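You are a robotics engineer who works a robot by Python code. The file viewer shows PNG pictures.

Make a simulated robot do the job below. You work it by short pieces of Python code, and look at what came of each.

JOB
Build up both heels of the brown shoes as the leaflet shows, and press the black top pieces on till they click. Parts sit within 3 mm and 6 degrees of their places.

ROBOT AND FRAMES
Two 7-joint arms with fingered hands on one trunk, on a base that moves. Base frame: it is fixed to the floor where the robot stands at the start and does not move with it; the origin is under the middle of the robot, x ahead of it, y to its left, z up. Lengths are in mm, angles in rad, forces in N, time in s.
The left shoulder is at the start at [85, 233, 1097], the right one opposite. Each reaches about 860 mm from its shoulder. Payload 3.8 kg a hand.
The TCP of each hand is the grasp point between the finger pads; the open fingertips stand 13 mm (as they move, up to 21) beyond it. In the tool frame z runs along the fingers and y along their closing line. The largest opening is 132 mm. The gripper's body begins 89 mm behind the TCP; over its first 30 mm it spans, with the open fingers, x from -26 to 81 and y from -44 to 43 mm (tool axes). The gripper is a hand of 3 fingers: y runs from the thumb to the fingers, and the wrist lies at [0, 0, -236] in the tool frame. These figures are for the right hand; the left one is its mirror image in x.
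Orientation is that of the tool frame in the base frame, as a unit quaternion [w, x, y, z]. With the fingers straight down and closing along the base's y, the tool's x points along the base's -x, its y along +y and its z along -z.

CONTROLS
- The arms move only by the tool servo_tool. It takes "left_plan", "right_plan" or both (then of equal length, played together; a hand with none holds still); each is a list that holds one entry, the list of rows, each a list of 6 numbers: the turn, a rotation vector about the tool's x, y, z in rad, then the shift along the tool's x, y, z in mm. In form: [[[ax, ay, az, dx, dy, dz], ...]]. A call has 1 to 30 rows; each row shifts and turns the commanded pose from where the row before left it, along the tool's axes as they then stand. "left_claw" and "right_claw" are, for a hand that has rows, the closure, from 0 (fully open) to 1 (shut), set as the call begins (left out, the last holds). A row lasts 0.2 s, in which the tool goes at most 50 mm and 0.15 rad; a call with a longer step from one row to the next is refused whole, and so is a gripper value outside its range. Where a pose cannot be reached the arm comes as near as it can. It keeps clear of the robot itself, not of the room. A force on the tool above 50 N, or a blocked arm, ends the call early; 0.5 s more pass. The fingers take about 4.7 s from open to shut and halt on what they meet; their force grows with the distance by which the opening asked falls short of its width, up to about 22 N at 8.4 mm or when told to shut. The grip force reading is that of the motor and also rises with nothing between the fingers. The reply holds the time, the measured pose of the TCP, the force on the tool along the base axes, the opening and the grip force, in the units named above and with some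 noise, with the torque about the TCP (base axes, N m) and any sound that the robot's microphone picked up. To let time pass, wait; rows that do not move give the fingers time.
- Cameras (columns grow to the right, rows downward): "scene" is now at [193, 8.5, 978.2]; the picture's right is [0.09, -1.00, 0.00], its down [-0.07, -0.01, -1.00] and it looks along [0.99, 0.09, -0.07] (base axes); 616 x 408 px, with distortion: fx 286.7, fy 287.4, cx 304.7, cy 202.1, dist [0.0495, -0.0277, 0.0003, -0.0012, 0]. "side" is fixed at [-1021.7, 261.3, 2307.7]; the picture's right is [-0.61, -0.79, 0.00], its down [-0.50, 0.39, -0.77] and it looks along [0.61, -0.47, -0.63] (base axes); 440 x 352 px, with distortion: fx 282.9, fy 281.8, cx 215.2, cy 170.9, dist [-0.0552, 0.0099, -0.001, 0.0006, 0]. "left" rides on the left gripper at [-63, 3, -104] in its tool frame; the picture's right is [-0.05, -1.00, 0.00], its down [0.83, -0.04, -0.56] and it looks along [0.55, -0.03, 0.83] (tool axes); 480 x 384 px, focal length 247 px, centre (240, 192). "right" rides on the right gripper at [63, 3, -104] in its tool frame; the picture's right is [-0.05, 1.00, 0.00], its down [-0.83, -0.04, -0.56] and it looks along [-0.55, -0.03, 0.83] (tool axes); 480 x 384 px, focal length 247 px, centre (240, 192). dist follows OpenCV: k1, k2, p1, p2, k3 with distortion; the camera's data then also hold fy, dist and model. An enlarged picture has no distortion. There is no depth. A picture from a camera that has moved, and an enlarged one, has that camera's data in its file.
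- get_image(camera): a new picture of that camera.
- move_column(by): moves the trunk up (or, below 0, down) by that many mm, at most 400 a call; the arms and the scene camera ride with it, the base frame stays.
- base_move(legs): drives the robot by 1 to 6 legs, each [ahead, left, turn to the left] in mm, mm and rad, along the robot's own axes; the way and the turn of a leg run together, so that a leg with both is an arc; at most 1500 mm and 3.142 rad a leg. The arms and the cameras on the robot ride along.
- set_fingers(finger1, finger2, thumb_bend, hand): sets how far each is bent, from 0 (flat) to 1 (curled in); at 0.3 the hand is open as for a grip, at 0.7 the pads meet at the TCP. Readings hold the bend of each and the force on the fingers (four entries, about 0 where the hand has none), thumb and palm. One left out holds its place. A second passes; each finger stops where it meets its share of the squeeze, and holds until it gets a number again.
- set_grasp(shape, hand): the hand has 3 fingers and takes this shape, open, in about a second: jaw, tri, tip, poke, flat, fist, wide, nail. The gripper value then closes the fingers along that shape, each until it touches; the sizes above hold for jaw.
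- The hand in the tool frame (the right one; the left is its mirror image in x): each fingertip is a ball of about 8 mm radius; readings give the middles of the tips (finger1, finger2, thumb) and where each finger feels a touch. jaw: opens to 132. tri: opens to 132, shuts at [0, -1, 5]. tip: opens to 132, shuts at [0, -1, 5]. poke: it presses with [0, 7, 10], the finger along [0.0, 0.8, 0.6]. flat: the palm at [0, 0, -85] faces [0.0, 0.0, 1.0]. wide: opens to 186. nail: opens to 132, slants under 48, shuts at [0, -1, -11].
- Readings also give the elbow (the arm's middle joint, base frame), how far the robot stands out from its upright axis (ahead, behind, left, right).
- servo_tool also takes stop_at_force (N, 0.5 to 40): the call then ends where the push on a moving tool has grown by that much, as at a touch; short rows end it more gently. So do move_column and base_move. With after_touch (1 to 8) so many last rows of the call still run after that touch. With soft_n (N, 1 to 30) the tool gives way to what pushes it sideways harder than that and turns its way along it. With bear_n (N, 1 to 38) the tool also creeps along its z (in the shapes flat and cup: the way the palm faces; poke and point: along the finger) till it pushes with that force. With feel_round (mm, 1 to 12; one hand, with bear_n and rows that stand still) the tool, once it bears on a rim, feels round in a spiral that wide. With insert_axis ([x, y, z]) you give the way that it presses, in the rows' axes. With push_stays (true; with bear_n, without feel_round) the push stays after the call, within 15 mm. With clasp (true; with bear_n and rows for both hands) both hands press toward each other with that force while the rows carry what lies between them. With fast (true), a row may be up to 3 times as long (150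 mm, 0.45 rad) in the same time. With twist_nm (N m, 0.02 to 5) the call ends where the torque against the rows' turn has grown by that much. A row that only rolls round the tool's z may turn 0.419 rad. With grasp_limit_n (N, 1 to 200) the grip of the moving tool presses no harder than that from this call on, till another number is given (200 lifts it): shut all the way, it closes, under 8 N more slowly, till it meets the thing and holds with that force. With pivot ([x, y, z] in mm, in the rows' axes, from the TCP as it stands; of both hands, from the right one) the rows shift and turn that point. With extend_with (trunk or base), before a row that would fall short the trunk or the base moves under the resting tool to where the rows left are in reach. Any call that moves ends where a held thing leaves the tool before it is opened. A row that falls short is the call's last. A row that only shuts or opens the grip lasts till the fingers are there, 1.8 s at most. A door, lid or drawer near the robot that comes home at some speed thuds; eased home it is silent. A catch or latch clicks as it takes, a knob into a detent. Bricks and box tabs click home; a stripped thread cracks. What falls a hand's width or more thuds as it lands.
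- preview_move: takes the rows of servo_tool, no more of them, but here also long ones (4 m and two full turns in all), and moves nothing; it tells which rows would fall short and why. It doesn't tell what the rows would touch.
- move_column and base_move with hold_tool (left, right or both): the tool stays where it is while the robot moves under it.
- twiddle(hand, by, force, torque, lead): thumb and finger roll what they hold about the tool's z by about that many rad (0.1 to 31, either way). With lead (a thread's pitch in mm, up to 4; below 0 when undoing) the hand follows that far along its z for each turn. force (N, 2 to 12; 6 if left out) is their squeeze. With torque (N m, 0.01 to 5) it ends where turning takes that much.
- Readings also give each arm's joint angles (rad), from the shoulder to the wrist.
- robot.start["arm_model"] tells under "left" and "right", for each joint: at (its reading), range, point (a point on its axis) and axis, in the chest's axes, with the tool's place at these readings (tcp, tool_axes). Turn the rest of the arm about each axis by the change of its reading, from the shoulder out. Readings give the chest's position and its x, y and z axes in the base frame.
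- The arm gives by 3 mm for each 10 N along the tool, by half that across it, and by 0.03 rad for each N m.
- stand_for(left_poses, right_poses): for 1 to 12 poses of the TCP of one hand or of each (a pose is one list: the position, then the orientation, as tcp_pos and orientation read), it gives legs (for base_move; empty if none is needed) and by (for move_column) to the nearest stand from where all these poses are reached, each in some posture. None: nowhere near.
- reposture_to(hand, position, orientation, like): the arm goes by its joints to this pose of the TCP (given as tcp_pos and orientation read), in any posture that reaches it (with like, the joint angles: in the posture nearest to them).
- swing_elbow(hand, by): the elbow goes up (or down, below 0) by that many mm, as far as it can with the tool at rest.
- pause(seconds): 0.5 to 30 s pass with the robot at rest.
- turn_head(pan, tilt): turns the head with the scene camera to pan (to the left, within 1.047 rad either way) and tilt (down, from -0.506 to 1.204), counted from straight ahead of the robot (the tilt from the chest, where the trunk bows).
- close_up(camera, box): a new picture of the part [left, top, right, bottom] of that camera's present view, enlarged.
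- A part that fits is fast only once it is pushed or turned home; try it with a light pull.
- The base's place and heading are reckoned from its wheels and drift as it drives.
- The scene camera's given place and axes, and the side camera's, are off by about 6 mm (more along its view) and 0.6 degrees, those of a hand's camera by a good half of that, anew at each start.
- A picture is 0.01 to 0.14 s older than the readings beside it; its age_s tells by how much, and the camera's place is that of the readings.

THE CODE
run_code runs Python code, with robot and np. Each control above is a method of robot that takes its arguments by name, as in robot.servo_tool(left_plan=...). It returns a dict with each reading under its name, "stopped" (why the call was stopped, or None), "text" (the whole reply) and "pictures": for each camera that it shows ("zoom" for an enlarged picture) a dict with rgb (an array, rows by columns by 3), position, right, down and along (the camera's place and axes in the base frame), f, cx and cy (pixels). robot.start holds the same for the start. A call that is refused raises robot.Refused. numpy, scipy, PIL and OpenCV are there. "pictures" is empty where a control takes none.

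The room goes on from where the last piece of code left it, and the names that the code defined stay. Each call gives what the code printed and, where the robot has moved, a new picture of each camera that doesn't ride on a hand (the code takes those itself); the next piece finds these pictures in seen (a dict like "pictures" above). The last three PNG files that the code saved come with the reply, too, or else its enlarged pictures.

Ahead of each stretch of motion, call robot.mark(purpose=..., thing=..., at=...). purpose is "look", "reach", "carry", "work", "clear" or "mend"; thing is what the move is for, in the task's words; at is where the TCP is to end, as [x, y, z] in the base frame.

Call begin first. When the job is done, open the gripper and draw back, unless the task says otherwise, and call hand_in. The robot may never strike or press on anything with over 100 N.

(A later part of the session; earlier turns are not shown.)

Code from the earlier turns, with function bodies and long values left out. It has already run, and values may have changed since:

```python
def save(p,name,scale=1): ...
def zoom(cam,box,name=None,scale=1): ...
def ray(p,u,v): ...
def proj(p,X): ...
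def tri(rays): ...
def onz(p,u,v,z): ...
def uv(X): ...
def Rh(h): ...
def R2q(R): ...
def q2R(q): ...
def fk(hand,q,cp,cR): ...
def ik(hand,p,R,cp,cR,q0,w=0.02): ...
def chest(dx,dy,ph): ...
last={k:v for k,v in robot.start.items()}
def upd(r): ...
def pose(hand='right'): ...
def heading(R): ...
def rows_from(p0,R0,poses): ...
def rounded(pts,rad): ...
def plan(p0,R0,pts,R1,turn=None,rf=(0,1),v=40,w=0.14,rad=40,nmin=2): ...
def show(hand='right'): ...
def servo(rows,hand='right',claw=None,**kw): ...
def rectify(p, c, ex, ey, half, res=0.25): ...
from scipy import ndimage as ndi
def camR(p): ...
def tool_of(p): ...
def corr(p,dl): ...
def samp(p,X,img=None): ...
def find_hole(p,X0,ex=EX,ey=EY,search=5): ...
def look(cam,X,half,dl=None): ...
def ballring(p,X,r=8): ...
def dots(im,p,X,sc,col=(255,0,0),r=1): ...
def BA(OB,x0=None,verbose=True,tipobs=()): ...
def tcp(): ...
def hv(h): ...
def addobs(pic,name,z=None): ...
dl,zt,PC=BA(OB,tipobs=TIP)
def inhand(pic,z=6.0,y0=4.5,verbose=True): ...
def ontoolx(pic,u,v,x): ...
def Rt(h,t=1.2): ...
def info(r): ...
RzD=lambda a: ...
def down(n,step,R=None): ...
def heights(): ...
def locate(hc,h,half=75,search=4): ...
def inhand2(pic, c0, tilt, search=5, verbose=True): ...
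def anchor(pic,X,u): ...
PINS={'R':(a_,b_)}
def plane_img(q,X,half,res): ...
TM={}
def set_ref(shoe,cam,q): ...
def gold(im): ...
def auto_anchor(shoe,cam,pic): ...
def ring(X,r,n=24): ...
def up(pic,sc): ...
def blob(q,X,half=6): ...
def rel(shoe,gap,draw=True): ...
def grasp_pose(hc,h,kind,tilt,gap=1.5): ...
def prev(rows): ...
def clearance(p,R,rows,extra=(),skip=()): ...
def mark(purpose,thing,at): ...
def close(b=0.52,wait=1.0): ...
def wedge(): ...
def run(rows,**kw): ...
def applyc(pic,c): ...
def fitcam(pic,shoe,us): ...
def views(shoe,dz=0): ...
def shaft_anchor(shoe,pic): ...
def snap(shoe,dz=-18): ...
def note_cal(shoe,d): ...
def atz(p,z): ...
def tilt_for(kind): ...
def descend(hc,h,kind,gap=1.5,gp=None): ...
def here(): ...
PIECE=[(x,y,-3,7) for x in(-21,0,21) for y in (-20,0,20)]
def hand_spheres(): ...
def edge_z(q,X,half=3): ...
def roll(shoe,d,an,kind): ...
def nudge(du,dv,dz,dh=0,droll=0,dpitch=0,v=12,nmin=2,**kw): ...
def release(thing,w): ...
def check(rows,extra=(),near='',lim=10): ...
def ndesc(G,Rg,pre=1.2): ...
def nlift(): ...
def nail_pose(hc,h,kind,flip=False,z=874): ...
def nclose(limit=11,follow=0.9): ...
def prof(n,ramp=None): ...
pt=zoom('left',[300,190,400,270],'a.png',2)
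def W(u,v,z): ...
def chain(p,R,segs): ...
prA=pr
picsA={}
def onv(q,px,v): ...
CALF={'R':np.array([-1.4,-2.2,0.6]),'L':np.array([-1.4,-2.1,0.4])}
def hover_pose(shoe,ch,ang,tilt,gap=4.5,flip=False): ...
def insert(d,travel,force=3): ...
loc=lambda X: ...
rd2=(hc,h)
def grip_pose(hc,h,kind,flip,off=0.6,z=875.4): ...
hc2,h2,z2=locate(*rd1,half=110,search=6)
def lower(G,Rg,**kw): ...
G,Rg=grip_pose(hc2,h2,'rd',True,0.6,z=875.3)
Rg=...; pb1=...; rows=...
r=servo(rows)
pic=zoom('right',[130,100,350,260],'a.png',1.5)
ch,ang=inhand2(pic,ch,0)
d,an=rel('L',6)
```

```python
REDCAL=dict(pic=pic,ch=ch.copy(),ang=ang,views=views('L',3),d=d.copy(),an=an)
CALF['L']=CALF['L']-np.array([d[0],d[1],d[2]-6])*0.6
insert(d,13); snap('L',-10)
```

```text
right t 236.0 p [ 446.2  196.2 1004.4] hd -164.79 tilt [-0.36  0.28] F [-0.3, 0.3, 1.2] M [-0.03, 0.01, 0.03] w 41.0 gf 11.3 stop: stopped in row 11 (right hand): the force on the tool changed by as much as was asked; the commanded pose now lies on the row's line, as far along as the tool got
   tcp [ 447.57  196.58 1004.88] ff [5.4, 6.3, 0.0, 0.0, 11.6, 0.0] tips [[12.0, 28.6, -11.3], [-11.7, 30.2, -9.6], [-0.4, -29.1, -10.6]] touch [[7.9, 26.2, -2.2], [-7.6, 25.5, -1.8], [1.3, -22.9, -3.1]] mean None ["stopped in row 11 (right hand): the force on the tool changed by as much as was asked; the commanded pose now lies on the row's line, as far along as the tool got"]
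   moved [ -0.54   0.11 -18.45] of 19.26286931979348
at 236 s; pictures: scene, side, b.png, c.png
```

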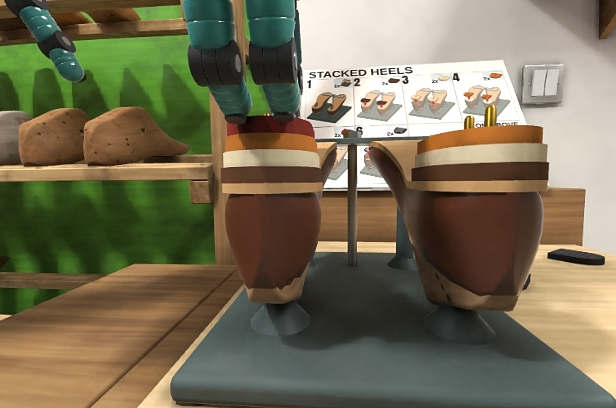

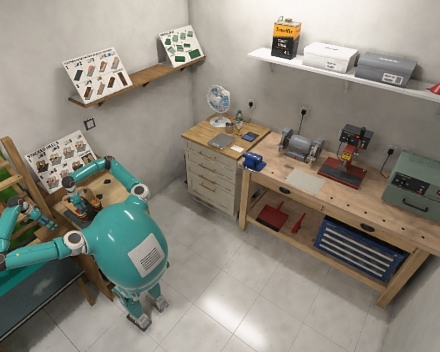

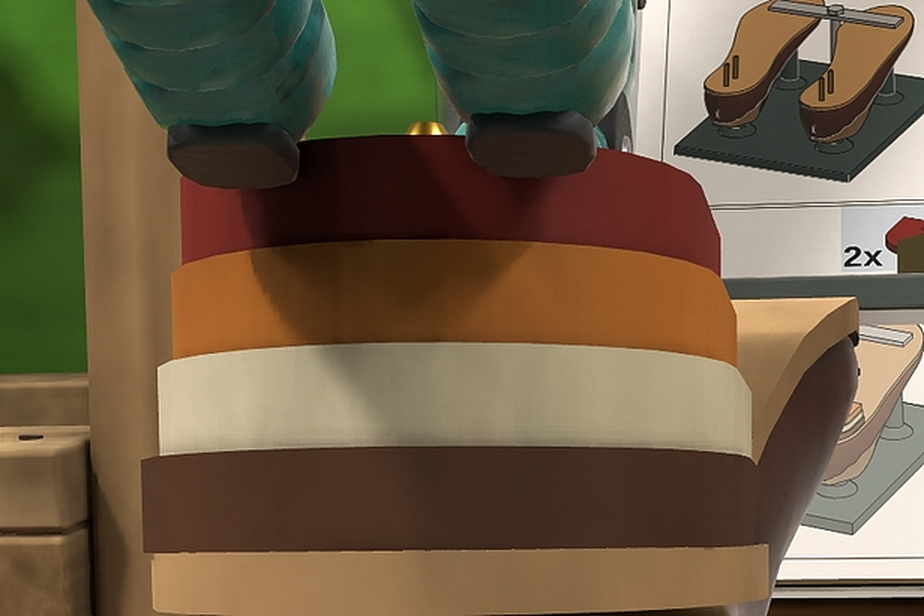

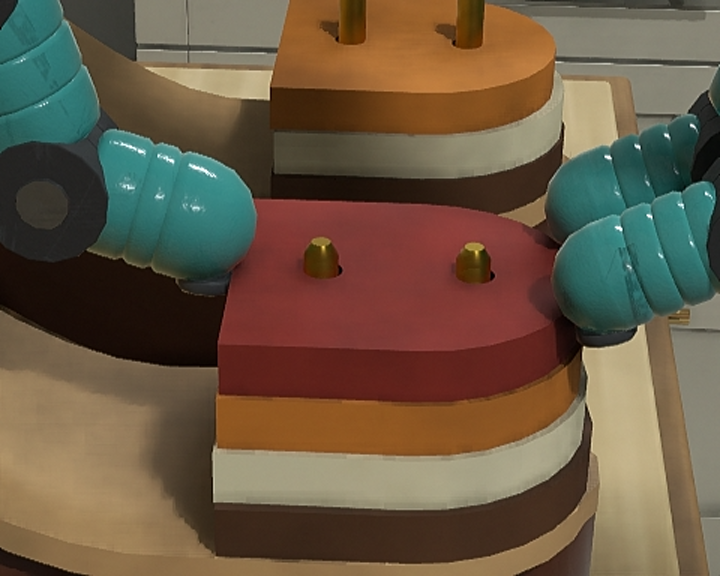

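```python
G,Rg=grip_pose(*rd2,'rd',True,0.2); print(uv(G))
def path(p): return [atz(p,1060),W(660,-90,1062),W(752,-128,1020),W(750,-120,915),G+[0,0,18]]
p,R=here(); rows=plan(p,R,path(p)+[G],Rg,rad=30,rf=(0.08,0.7)); print(len(rows),prev(rows),clearance(p,R,rows))
```

```text
[ 746.34 -107.97  875.4 ]
17 every row is in reach
right fingertips at the last pose, as now bent (base frame): [[718.0, 96.0, 886.0], [728.0, 117.0, 886.0], [774.0, 79.0, 888.0]] {'Lheel': (20, 0, (0, -36, -7)), 'Lstack': (-3, 0, (-12, 35, -6)), 'Rfore': (26, 9, (12, 35, -6)), 'Lfore': (13, 0, (0, -54, -18)), 'bar': (22, 9, (-12, 35, -6)), 'stand': (2, 16, (12, 52, -20)), 'leaf': (22, 13, (0, -64, -51)), 'leaf2': (25, 12, (0, -64, -51)), 'Rtoe': (17, 14, (12, 61, -53))}
at 236 s; pictures: scene, side
```

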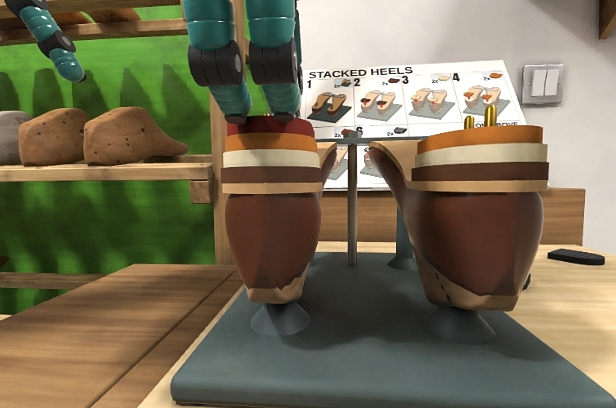

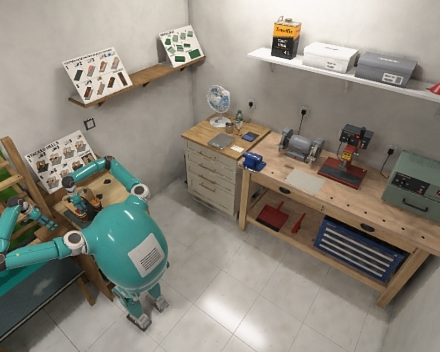

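```python
release('red heel piece',51)
p,R=here(); rows=plan(p,R,path(p),Rg,v=36,rad=30,rf=(0.08,0.7)); check(rows,near='L')
mark('reach','red heel piece',G)
r=servo(rows); info(r)
hc2,h2,z2=locate(*rd2,half=110,search=6); save(z2,'a.png',1.5); snap('L',-10); print(last['right_joint angles'])
```

```text
right t 237.9 p [ 447.8  196.6 1022.8] hd -164.79 tilt [-0.43  0.19] F [0.0, -0.5, -0.6] M [-0.01, -0.01, -0.02] w 50.5 gf 0.0 stop: None
   tcp [ 447.61  197.53 1021.84] ff [0.0, 0.0, 0.0, 0.0, 0.1, 0.0] tips [[12.1, 32.5, -7.9], [-12.6, 33.4, -8.0], [0.1, -35.0, -9.3]] touch None mean None []
17 every row is in reach
right fingertips at the last pose, as now bent (base frame): [[713.0, 98.0, 903.0], [724.0, 119.0, 903.0], [779.0, 76.0, 904.0]] {'Lstack': (4, 0, (12, 35, -6)), 'Rfore': (26, 9, (12, 35, -6)), 'Lfore': (22, 0, (0, -54, -18)), 'bar': (21, 9, (-12, 35, -6)), 'stand': (15, 16, (12, 35, -6)), 'back': (34, 14, (0, -64, -51)), 'leaf': (23, 14, (0, -64, -51)), 'leaf2': (25, 13, (0, -64, -51)), 'Rtoe': (18, 14, (12, 61, -53))}
right t 241.6 p [747.1  91.6 894.2] hd 151.75 tilt [ 0.22 -0.14] F [-0.7, 0.4, -0.1] M [0.05, 0.02, 0.0] w 50.5 gf 0.0 stop: None
   tcp [749.21  91.35 894.46] ff [0.1, 0.0, 0.0, 0.0, 0.0, 0.0] tips [[12.1, 32.5, -7.9], [-11.7, 33.2, -9.0], [0.1, -35.0, -9.3]] touch None mean None []
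   piece [749.91  90.13 881.4 ] sp 21.84 hd -28.38 r 2.69 2.69 e 0.02 0.03
[1.997, 0.826, -1.344, 1.164, 1.669, -1.585, -1.597]
at 242 s; pictures: scene, side, a.png, b.png, c.png
```

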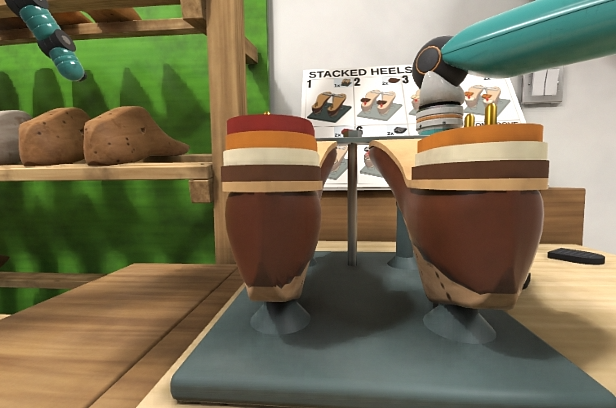

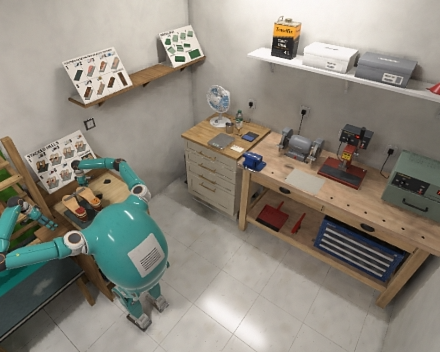

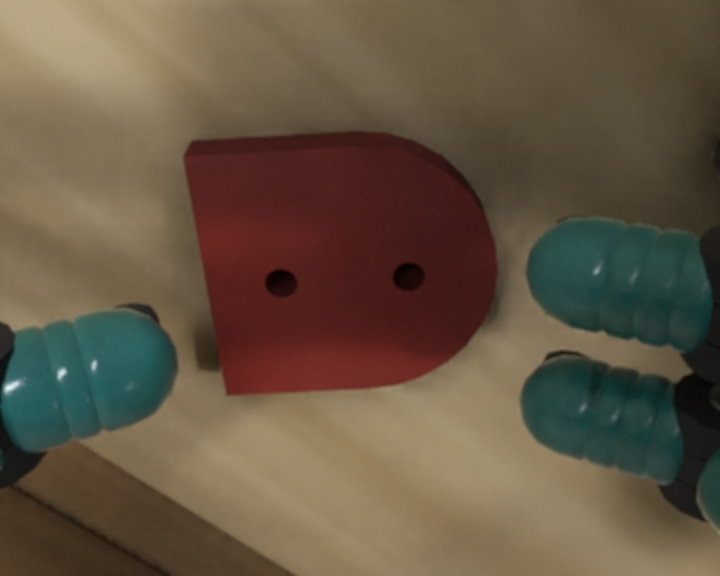

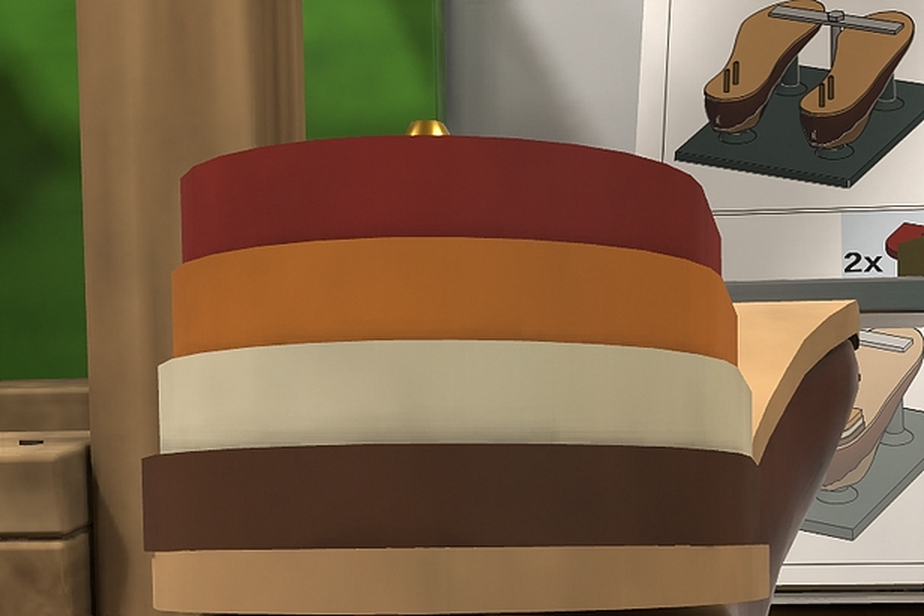

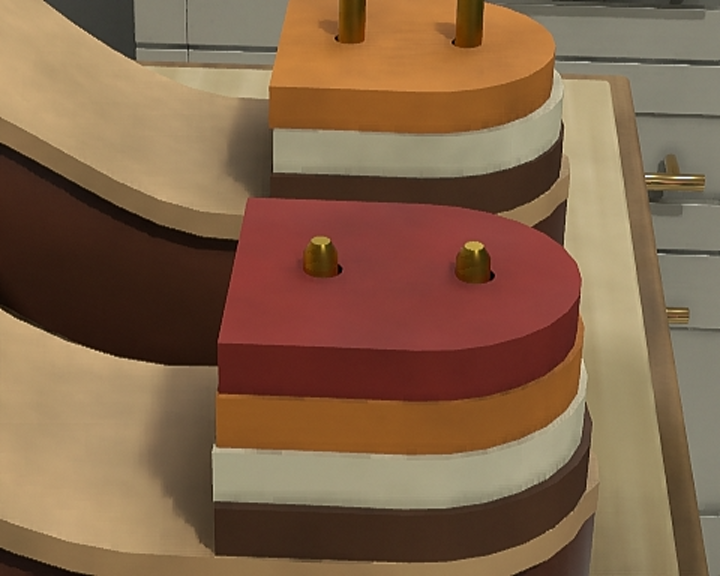

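```python
def lower_rel(c,a,target,thing,**kw):
    p,R=here(); Rg=Rh(heading(R)+a); G=p+R@c-Rg@np.array(target); mark('reach',thing,G)
    r=servo(plan(p,R,[G+[0,0,10],G],Rg,v=3.6,rad=4),stop_at_force=2.5,**kw); info(r); print('   heights',heights(),G); return r
tp,tR=tool_of(z2); c_,a_=inhand2(z2,tR.T@(hc2-tp),0); print(heading(tR),h2+180)
r=lower_rel(c_,a_,[0,-1.2,-5.7],'red heel piece')
pic=zoom('right',[130,100,350,260],'b.png',1.5); c_,a_=inhand2(pic,[0,-1,-5.8],0)
```

```text
in hand [ 0.74 -1.16 13.07] sp 21.84 ang -0.13 scaled [ 0.26 -1.2  13.96] rad 2.69 e 0.02
151.64219230024136 151.62020458612756
right t 243.4 p [748.7  93.  874.7] hd 151.75 tilt [ 0.16 -0.04] F [-0.6, -0.1, -0.3] M [-0.05, 0.0, 0.0] w 50.5 gf 0.1 stop: None
   tcp [748.11  91.97 876.04] ff [0.0, 0.1, 0.0, 0.1, 0.0, 0.1] tips [[12.1, 32.5, -7.9], [-11.7, 33.2, -9.0], [0.1, -35.0, -9.3]] touch None mean None []
   heights [12.9, 14.1, 14.5] [748.07  91.22 874.68]
   in hand [ 1.43 -1.37 -5.8 ] sp 21.82 ang -0.15 scaled [ 0.89 -1.42 -4.93] rad 2.71 e 0.02
at 243 s; pictures: scene, side, b.png
```

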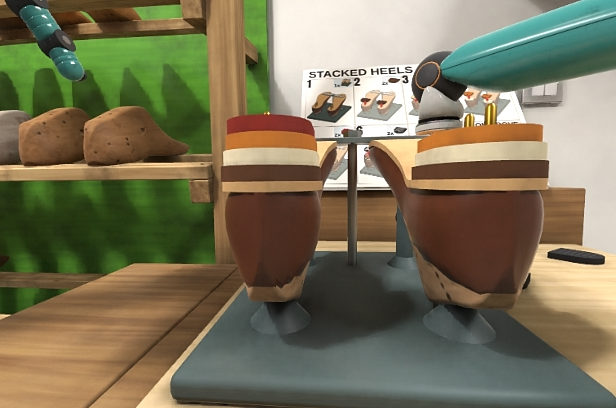

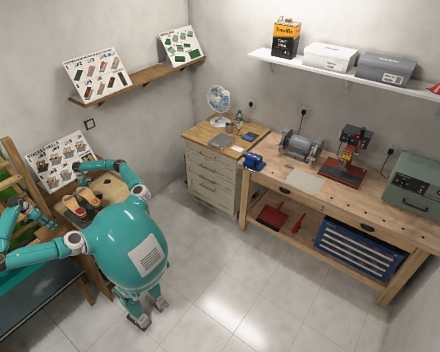

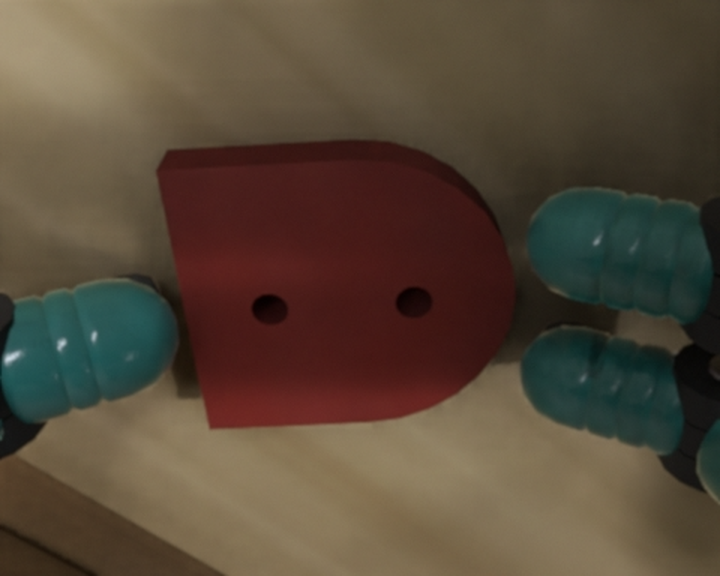

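```python
nclose(11,0.55); wedge()
mark('carry','red heel piece',atz(sum(PINS['R'])/2,1004))
if min(np.array(last['right_finger forces'])[[0,1,4]])>1.5:
    pic,wd=nlift(); ch,ang=inhand2(pic,[0,-1,-6],0)
    T,Rg=hover_pose('R',ch,ang,0,6,True); p,R=here()
    rows=plan(p,R,[W(748,-122,920),W(735,-140,1000),W(610,-125,1058),T+[0,0,32],T],Rg,v=28,w=0.14,rad=30,rf=(0.25,0.9)); check(rows,PIECE,near='R',lim=5)
```

```text
right t 244.8 p [749.   92.9 874.9] hd 151.75 tilt [0.26 0.02] F [0.0, -0.6, 3.4] M [-0.01, -0.03, 0.0] w 41.2 gf 10.6 stop: None
   tcp [748.37  91.87 876.29] ff [5.9, 5.7, 0.0, 0.1, 12.3, 0.1] tips [[12.0, 30.6, -9.2], [-12.0, 30.5, -10.2], [-0.2, -28.6, -11.1]] touch [[7.4, 26.2, -2.5], [-7.2, 25.9, -1.4], [1.7, -22.6, -2.5]] mean None []
   heights [14.5, 15.5, 16.6]
   line 0.6 wedge thumb 54 fingers 61
right t 246.1 p [748.4  92.1 884. ] hd 151.75 tilt [0.26 0.02] F [0.6, -0.3, -0.7] M [0.02, 0.0, -0.02] w 41.2 gf 10.5 stop: None
   tcp [748.48  93.09 885.32] ff [5.8, 5.9, 0.0, 0.1, 11.5, 0.1] tips [[12.0, 30.6, -9.2], [-12.0, 30.5, -10.2], [-0.2, -28.6, -11.1]] touch [[6.8, 26.1, -2.2], [-7.5, 26.5, -2.2], [1.7, -23.1, -3.1]] mean None []
   line 1.0 wedge thumb 54 fingers 62
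   heights [23.5, 24.5, 25.6]
   in hand [ 1.33  0.82 -6.  ] sp 21.84 ang -0.15 scaled [ 0.85  0.79 -5.24] rad 2.72 e 0.03
19 every row is in reach
right fingertips at the last pose, as now bent (base frame): [[452.0, 71.0, 1035.0], [446.0, 94.0, 1035.0], [506.0, 97.0, 1036.0]] {'Rheel': (34, 18, (0, -36, -7)), 'Rstack': (-1, 18, (-21, -20, -3)), 'Rfore': (15, 7, (-12, 52, -20)), 'bar': (28, 7, (-12, 52, -20)), 'stand': (12, 0, (12, 52, -20)), 'leaf': (26, 2, (0, -64, -51)), 'leaf2': (31, 3, (0, -64, -51)), 'Rtoe': (18, 2, (12, 61, -53))}
at 246 s; pictures: scene, side, c.png, a.png
```

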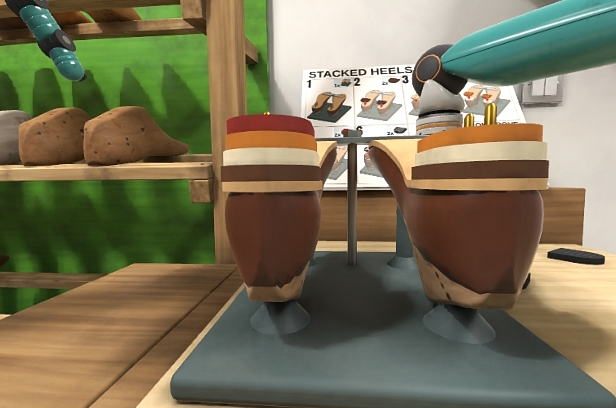

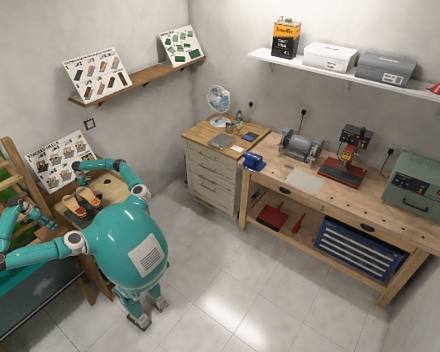

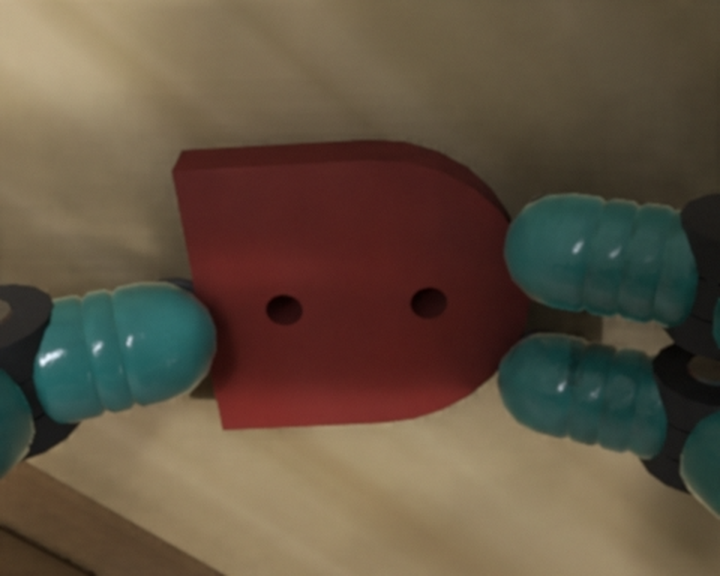

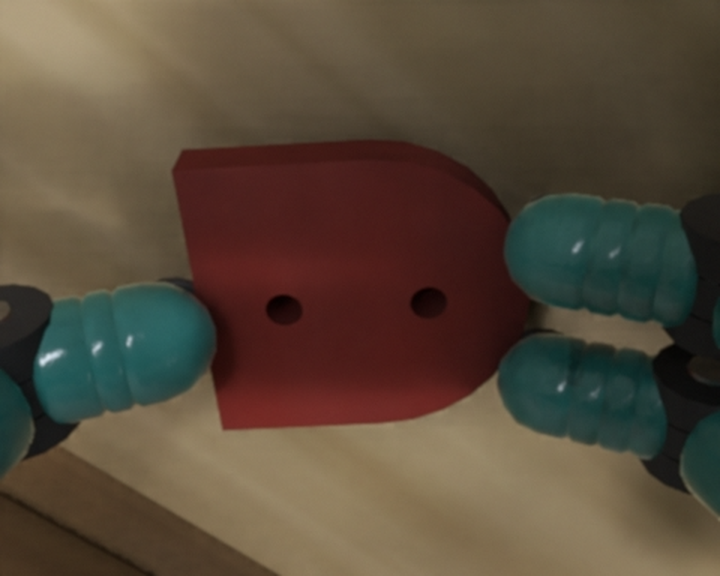

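```python
r=servo(rows); info(r); wedge()
pic=zoom('right',[130,100,350,260],'a.png',1.5); ch,ang=inhand2(pic,ch,0)
ZSH=-6
d,an=rel('R',6)
```

```text
right t 250.4 p [ 477.7   90.5 1025. ] hd -165.30 tilt [-0.09  0.07] F [-1.0, 0.0, -0.8] M [0.03, 0.0, -0.01] w 41.1 gf 10.7 stop: None
   tcp [ 478.91   90.75 1025.37] ff [5.8, 5.7, 0.0, 0.1, 11.3, 0.1] tips [[12.0, 30.6, -9.2], [-12.0, 30.5, -10.2], [-0.2, -28.6, -11.1]] touch [[6.9, 26.2, -2.9], [-6.9, 26.1, -1.2], [0.9, -23.2, -2.2]] mean None []
   line 0.2 wedge thumb 59 fingers 60
   in hand [ 0.79  0.78 -5.24] sp 22.01 ang -0.18 scaled [ 0.83  0.78 -5.3 ] rad 2.68 e 0.20
   anchor scene shift -0.10 0.05 score 0.78 0.99
   shaft shift [0.53 0.58]
   hole rel [ 0.74 -0.21  8.32] r 2.69 2.79 e 0.04 0.16
   hole rel [ 0.8  -0.44  8.3 ] r 2.68 2.82 e 0.07 0.11
   REL [ 0.77 -0.32  8.31] yaw -0.61 pitch -0.05
at 250 s; pictures: scene, side, a.png, b.png, c.png
```

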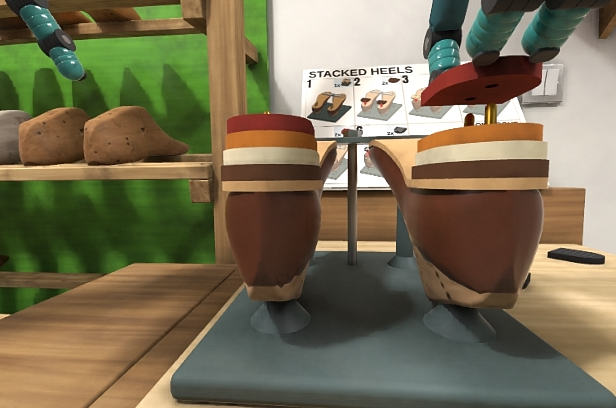

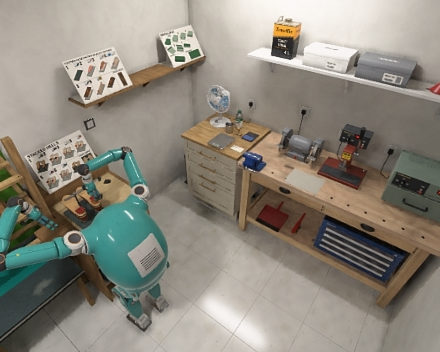

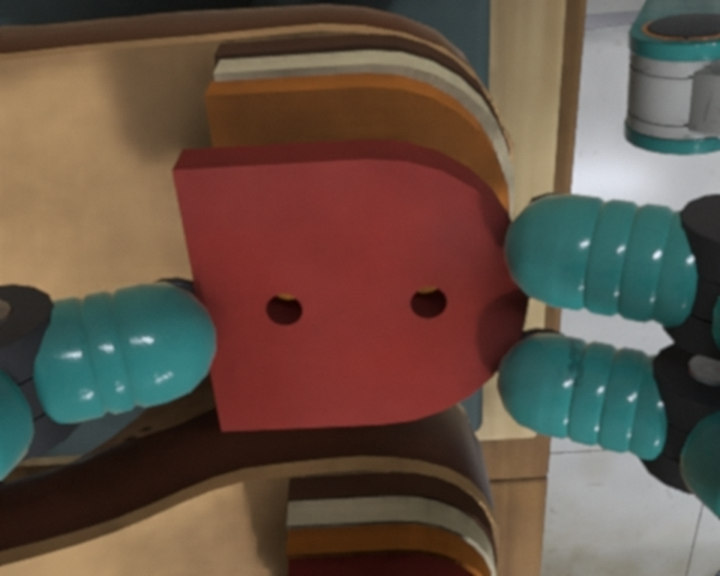

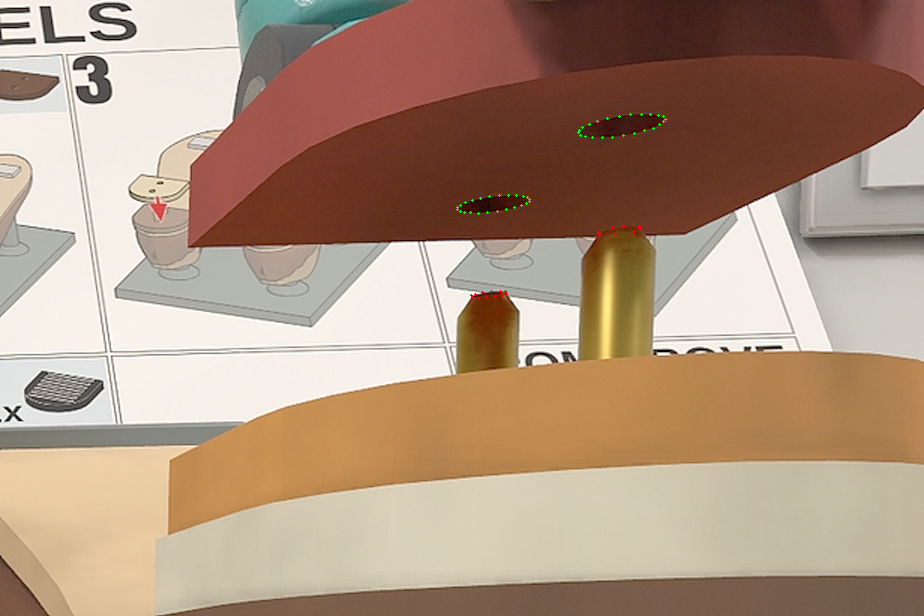

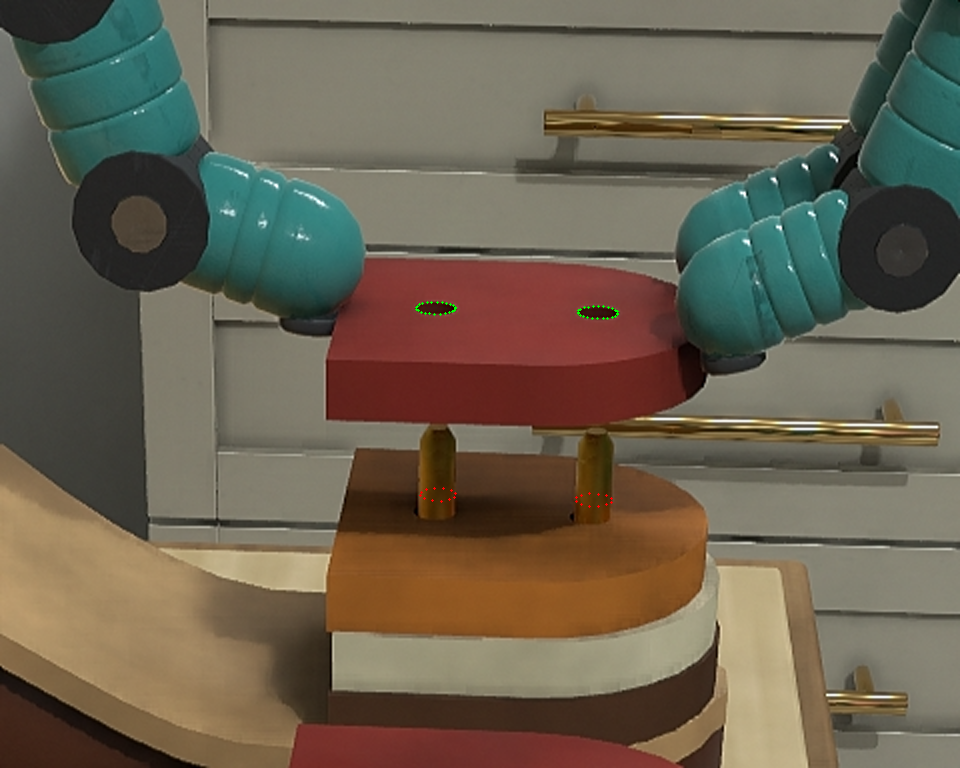

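```python
REDCALR=dict(pic=pic,ch=ch.copy(),ang=ang,views=views('R',3),d=d.copy(),an=an)
CALF['R']=CALF['R']-np.array([d[0],d[1],d[2]-6])*0.6
insert(d,13); snap('R',-10)
pz=zoom('left',[330,200,480,384],None); save(up(pz,1.5)[::-1,::-1].copy(),'a.png')
```

```text
right t 253.2 p [ 476.8   89.6 1004.9] hd -165.30 tilt [-0.09  0.07] F [-0.5, -0.4, 1.5] M [0.0, 0.01, -0.01] w 41.0 gf 10.8 stop: stopped in row 11 (right hand): the force on the tool changed by as much as was asked; the commanded pose now lies on the row's line, as far along as the tool got
   tcp [ 477.16   89.97 1005.02] ff [6.5, 6.1, 0.0, 0.0, 12.4, 0.0] tips [[12.0, 30.6, -9.2], [-12.0, 30.5, -10.2], [-0.2, -28.6, -11.1]] touch [[7.1, 26.0, -1.9], [-7.3, 26.8, -1.8], [1.0, -22.6, -3.3]] mean None ["stopped in row 11 (right hand): the force on the tool changed by as much as was asked; the commanded pose now lies on the row's line, as far along as the tool got"]
   moved [ -1.9   -0.29 -20.35] of 21.31437997465474
at 253 s; pictures: scene, side, b.png, c.png, a.png
```

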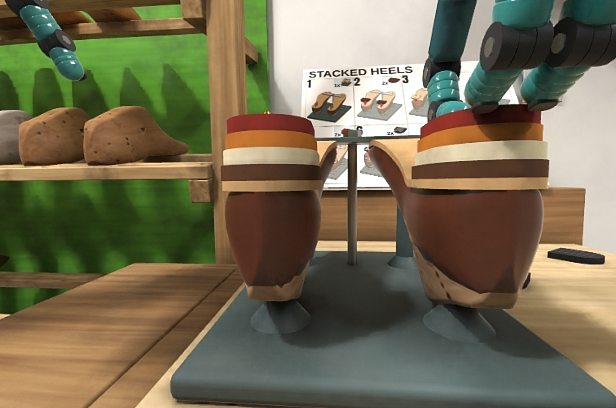

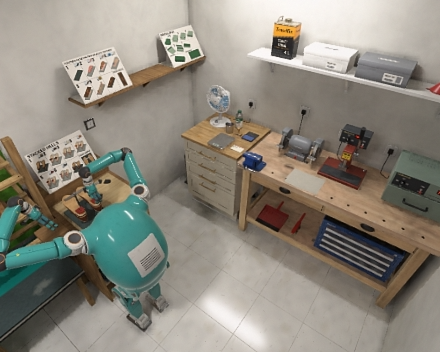

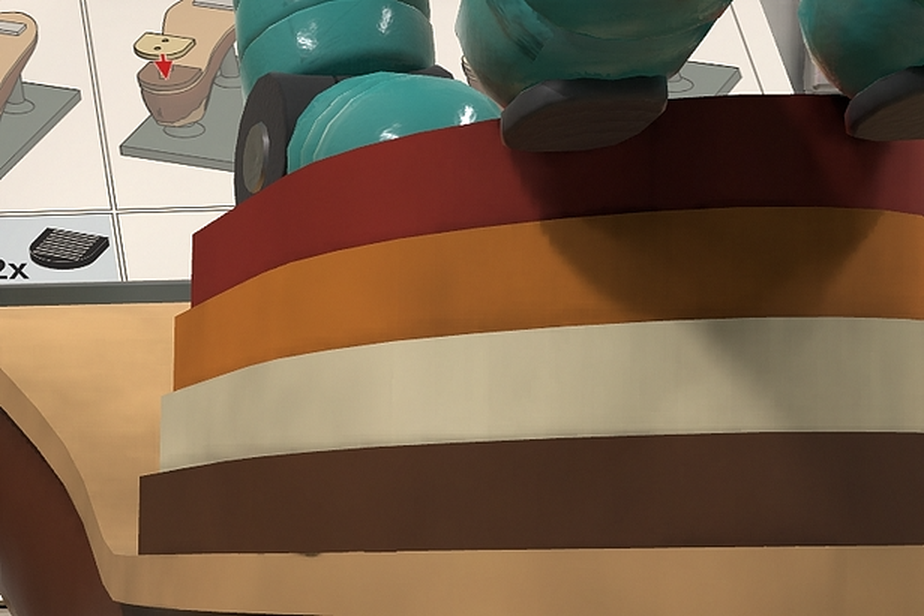

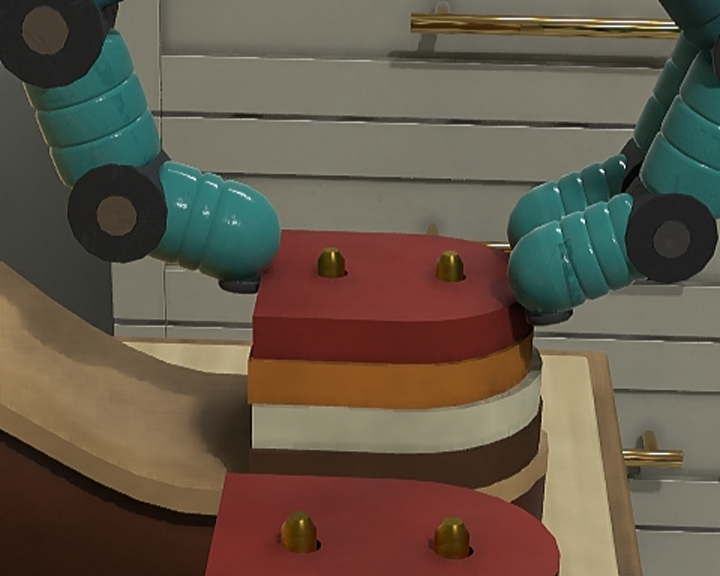

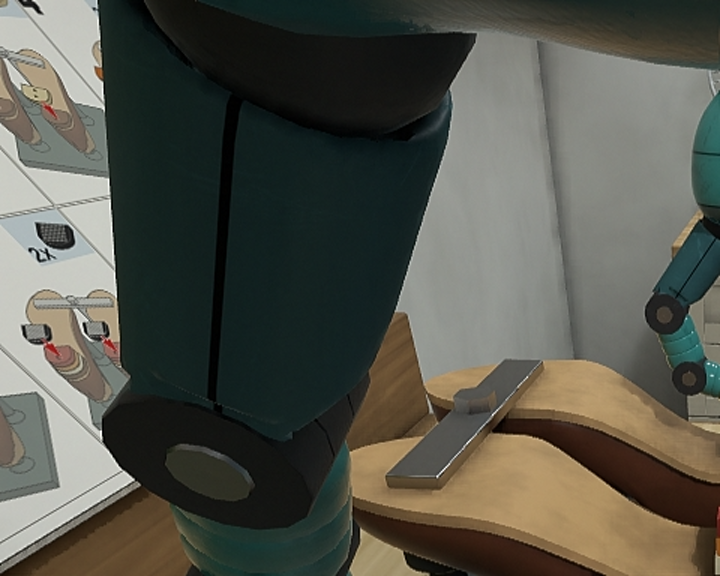

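```python
import cv2
from scipy.optimize import least_squares
from scipy.spatial import ConvexHull
def dshape(w,ap,fl=23.7,n=12):
    t=np.linspace(-np.pi/2,np.pi/2,n+1); r=w/2
    return np.array([(fl,r),(fl,-r)]+[(-(ap-r)-r*np.cos(a),r*np.sin(a)) for a in t])
def dpts(c,h,w,ap,th,fl=23.7):
    S=dshape(w,ap,fl); top=c+S[:,:1]*hv(h)+S[:,1:]*hv(h+90); return np.vstack([top,top-[0,0,th]])
def projn(q,X):
    D=X-q['position']; z=D@q['along']; return np.stack([q['cx']+q['f']*(D@q['right'])/z,q['cy']+q['f']*(D@q['down'])/z],1)
def edge_pts(pic,q,X,reach=10,kind='bk',step=4):
    P=projn(q,X); H=P[ConvexHull(P).vertices]; im=ndi.gaussian_filter(pic['rgb'].astype(float),(0.7,0.7,0)); out=[]; cen=H.mean(0); s=np.arange(-reach-5,reach+5.01,0.25)
    for a,b in zip(H,np.roll(H,-1,0)):
        L=np.linalg.norm(b-a); n=np.array([(b-a)[1],-(b-a)[0]])/L; n*=np.sign(n@(a-cen))
        for f in np.arange(step/2,L,step)/L:
            p=a+f*(b-a); xy=p+s[:,None]*n
            if xy.min()<1 or xy[:,0].max()>im.shape[1]-2 or xy[:,1].max()>im.shape[0]-2: continue
            c=np.stack([ndi.map_coordinates(im[...,k],[xy[:,1],xy[:,0]],order=1) for k in range(3)],1)
            g=ndi.gaussian_filter1d(c[:,0 if kind=='bk' else 1],3,order=1); j=20+g[20:-20].argmax(); o=c[j+16]; i=c[j-16]
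            if o[0]>1.15*o[2] and o[0]>=o[1] and ((kind=='bk' and o[0]>i[0]+15 and i[0]<1.4*i[2]+6) or (kind!='bk' and i[0]>1.6*i[1] and o[1]>i[1]+12)): out.append(xy[j])
    return np.array(out)
def fit_d(pic,q,c,h,w,ap,th,free=(0,1,3),kind='bk',reach=14,draw=None):
    x=np.array(list(c)+[h,w,ap,th],float); free=list(free)
    for it,rc in enumerate((reach,6,3)):
        E=edge_pts(pic,q,dpts(x[:3],*x[3:]),rc,kind)
        def res(y):
            z=x.copy(); z[free]=y; P=projn(q,dpts(z[:3],*z[3:])); eq=ConvexHull(P).equations; return (E@eq[:,:2].T+eq[:,2]).max(1)
        s=least_squares(res,x[free],loss='soft_l1',f_scale=0.4); x[free]=s.x
    print('   fit',x.round(2),'n',len(E),'rms %.2f'%np.sqrt(np.mean(s.fun**2)))
    if draw:
        im=up(pic,2); im=(255*(im/255.)**0.6).astype(np.uint8)
        for e in E: cv2.circle(im,tuple(int(round(v)) for v in (e+0.5)*2-0.5),1,(0,255,0),-1)
        for e in projn(q,dpts(x[:3],*x[3:])): cv2.circle(im,tuple(int(round(v)) for v in (e+0.5)*2-0.5),2,(255,0,0),-1)
        save(im,draw)
    return x
q=corr(z2,dl); tp,tR=tool_of(z2); c_,a_=inhand2(z2,tR.T@(hc2-tp),0); cw=tp+tR@c_; print(cw,h2)
x=fit_d(z2,q,cw,h2,46,26,8,free=(0,1,3,4,5,6),kind='rd',draw='a.png'); print('offset along',(x[:3]-cw)@hv(h2),'across',(x[:3]-cw)@hv(h2+90))
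q=corr(picsA['bk2'],dl); m=np.array([781.7,-54.9,881.4])-23.7*hv(51.6)
xb2=fit_d(picsA['bk2'],q,m,51.6,43.3,24.5,8,free=(0,1,3,4,5,6),draw='b.png')
q=corr(pb1,dl); m=np.array([662.5,31,881.2])-23.7*hv(-23)
xb1=fit_d(pb1,q,m,-23,43.3,24.5,8,free=(0,1,3,4,6),draw='c.png',reach=20)
```

```text
   in hand [ 0.74 -1.16 13.07] sp 21.84 ang -0.13 scaled [ 0.26 -1.2  13.96] rad 2.69 e 0.02
[750.18  90.52 880.51] -28.379795413872444
   fit [750.44  90.23 880.51 -28.38  46.35  26.51   8.26] n 160 rms 0.34
offset along 0.370761461945008 across -0.13684717584467349
   fit [767.2  -73.74 881.4   52.13  44.19  25.26   7.85] n 135 rms 0.14
   fit [640.36  38.94 881.2  -23.28  44.39  24.5    7.83] n 146 rms 0.28
at 253 s; pictures: a.png, b.png, c.png
```

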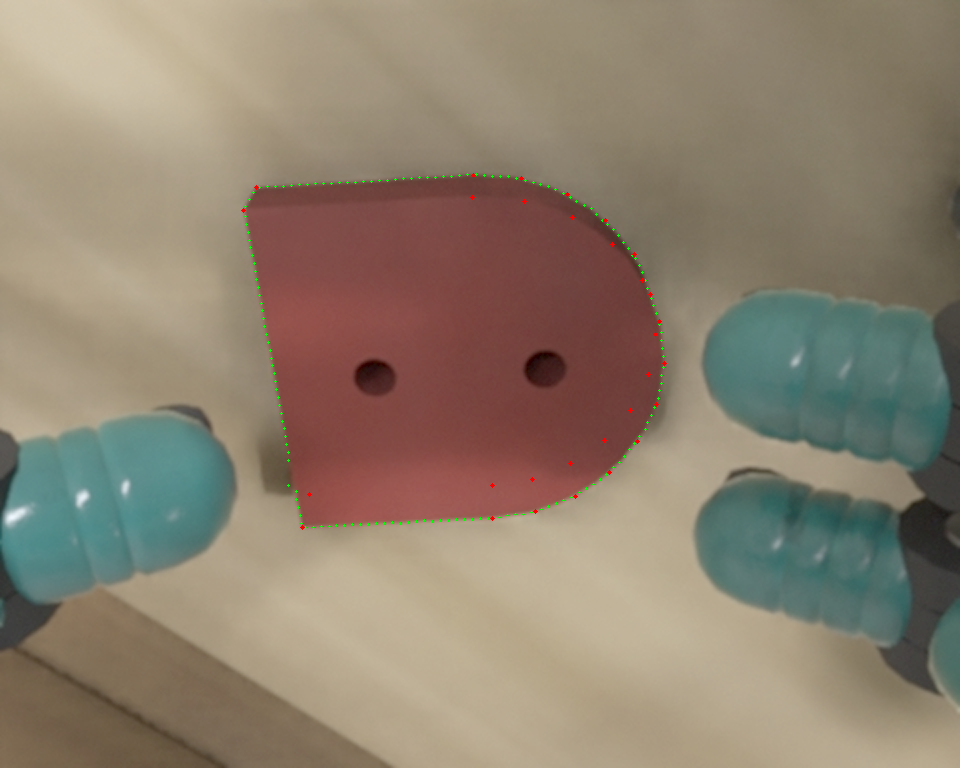

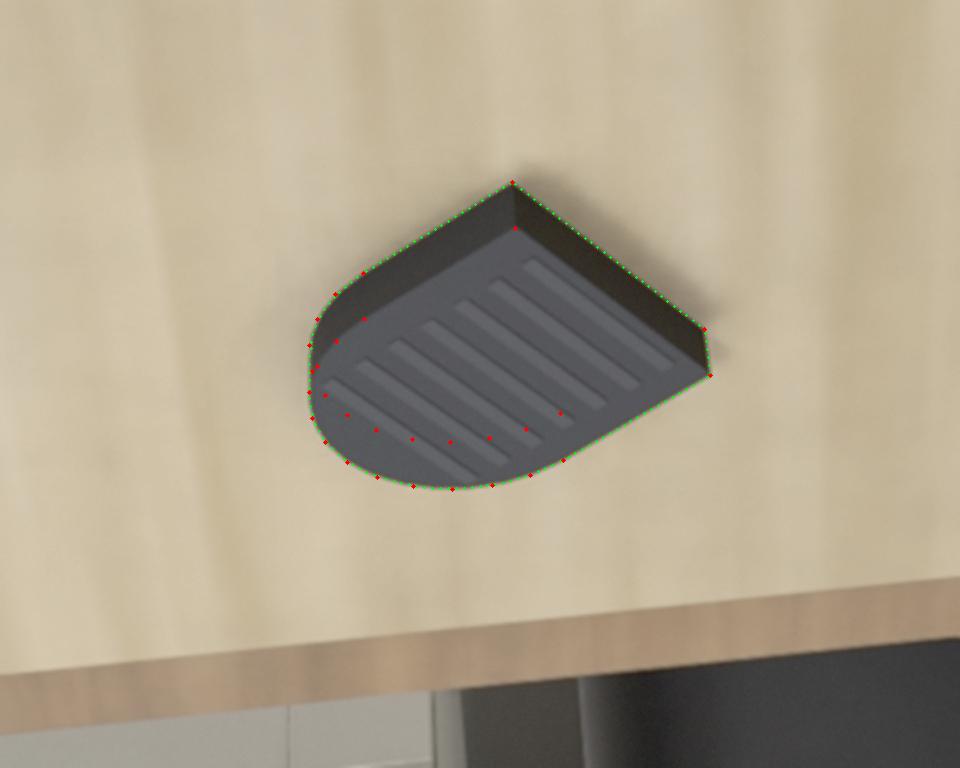

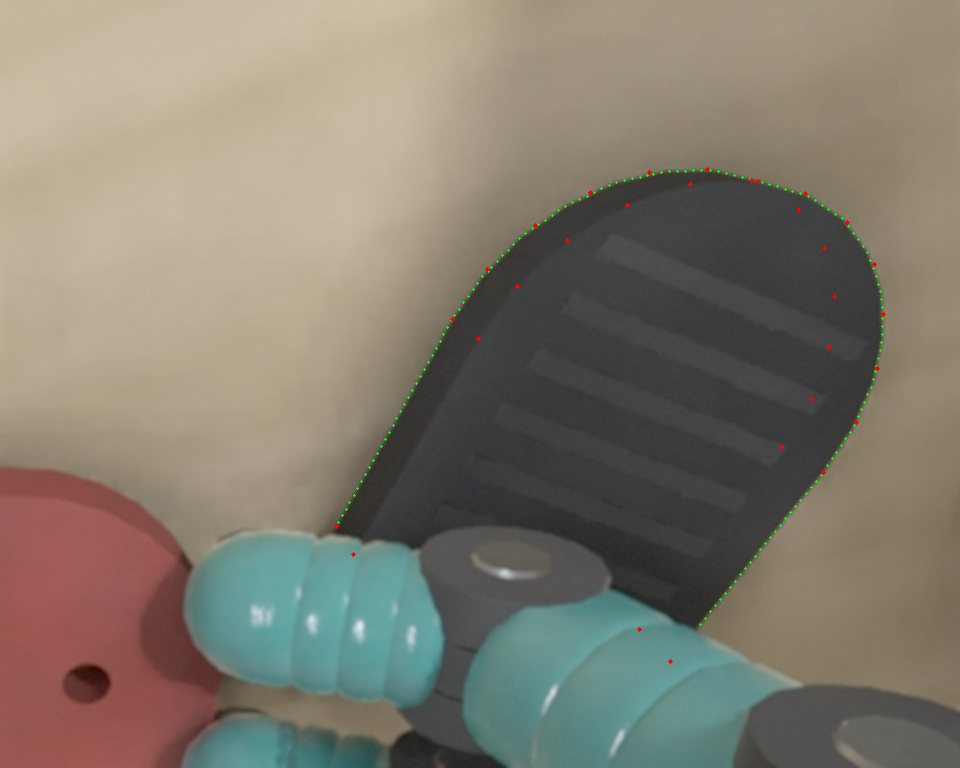

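```python
pr=robot.get_image(camera='right')['pictures']['right']; q=corr(pr,dl); im=up(pr,2)
for v_ in (-70,-80,-90):
    dots(im,q,np.array([W(u_,v_,z_) for u_,z_ in [(540,985),(560,996),(580,1007),(600,1014),(620,1017),(640,1017),(660,1016)]]),2)
save(im,'a.png')
q=corr(prA,dl); im=up(prA,2)
for v_ in (-70,-80,-90):
    dots(im,q,np.array([W(u_,v_,z_) for u_,z_ in [(540,985),(560,996),(580,1007),(600,1014),(620,1017),(640,1017),(660,1016)]]),2)
save(im[380:700,:400],'b.png',2)
qq=applyc(pt,TM['L','left','c'])
print([uv(onv(qq,np.array(px)/2,v_)).round(0) for px in [(0,155),(100,230),(220,272),(350,283),(500,300),(645,337)] for v_ in (105,115)])
```

```text
[array([567., 105., 996.]), array([ 564.,  115., 1002.]), array([ 579.,  105., 1007.]), array([ 575.,  115., 1013.]), array([ 593.,  105., 1012.]), array([ 589.,  115., 1018.]), array([ 609.,  105., 1013.]), array([ 604.,  115., 1019.]), array([ 628.,  105., 1015.]), array([ 622.,  115., 1020.]), array([ 646.,  105., 1019.]), array([ 639.,  115., 1025.])]
at 253 s; pictures: a.png, b.png
```

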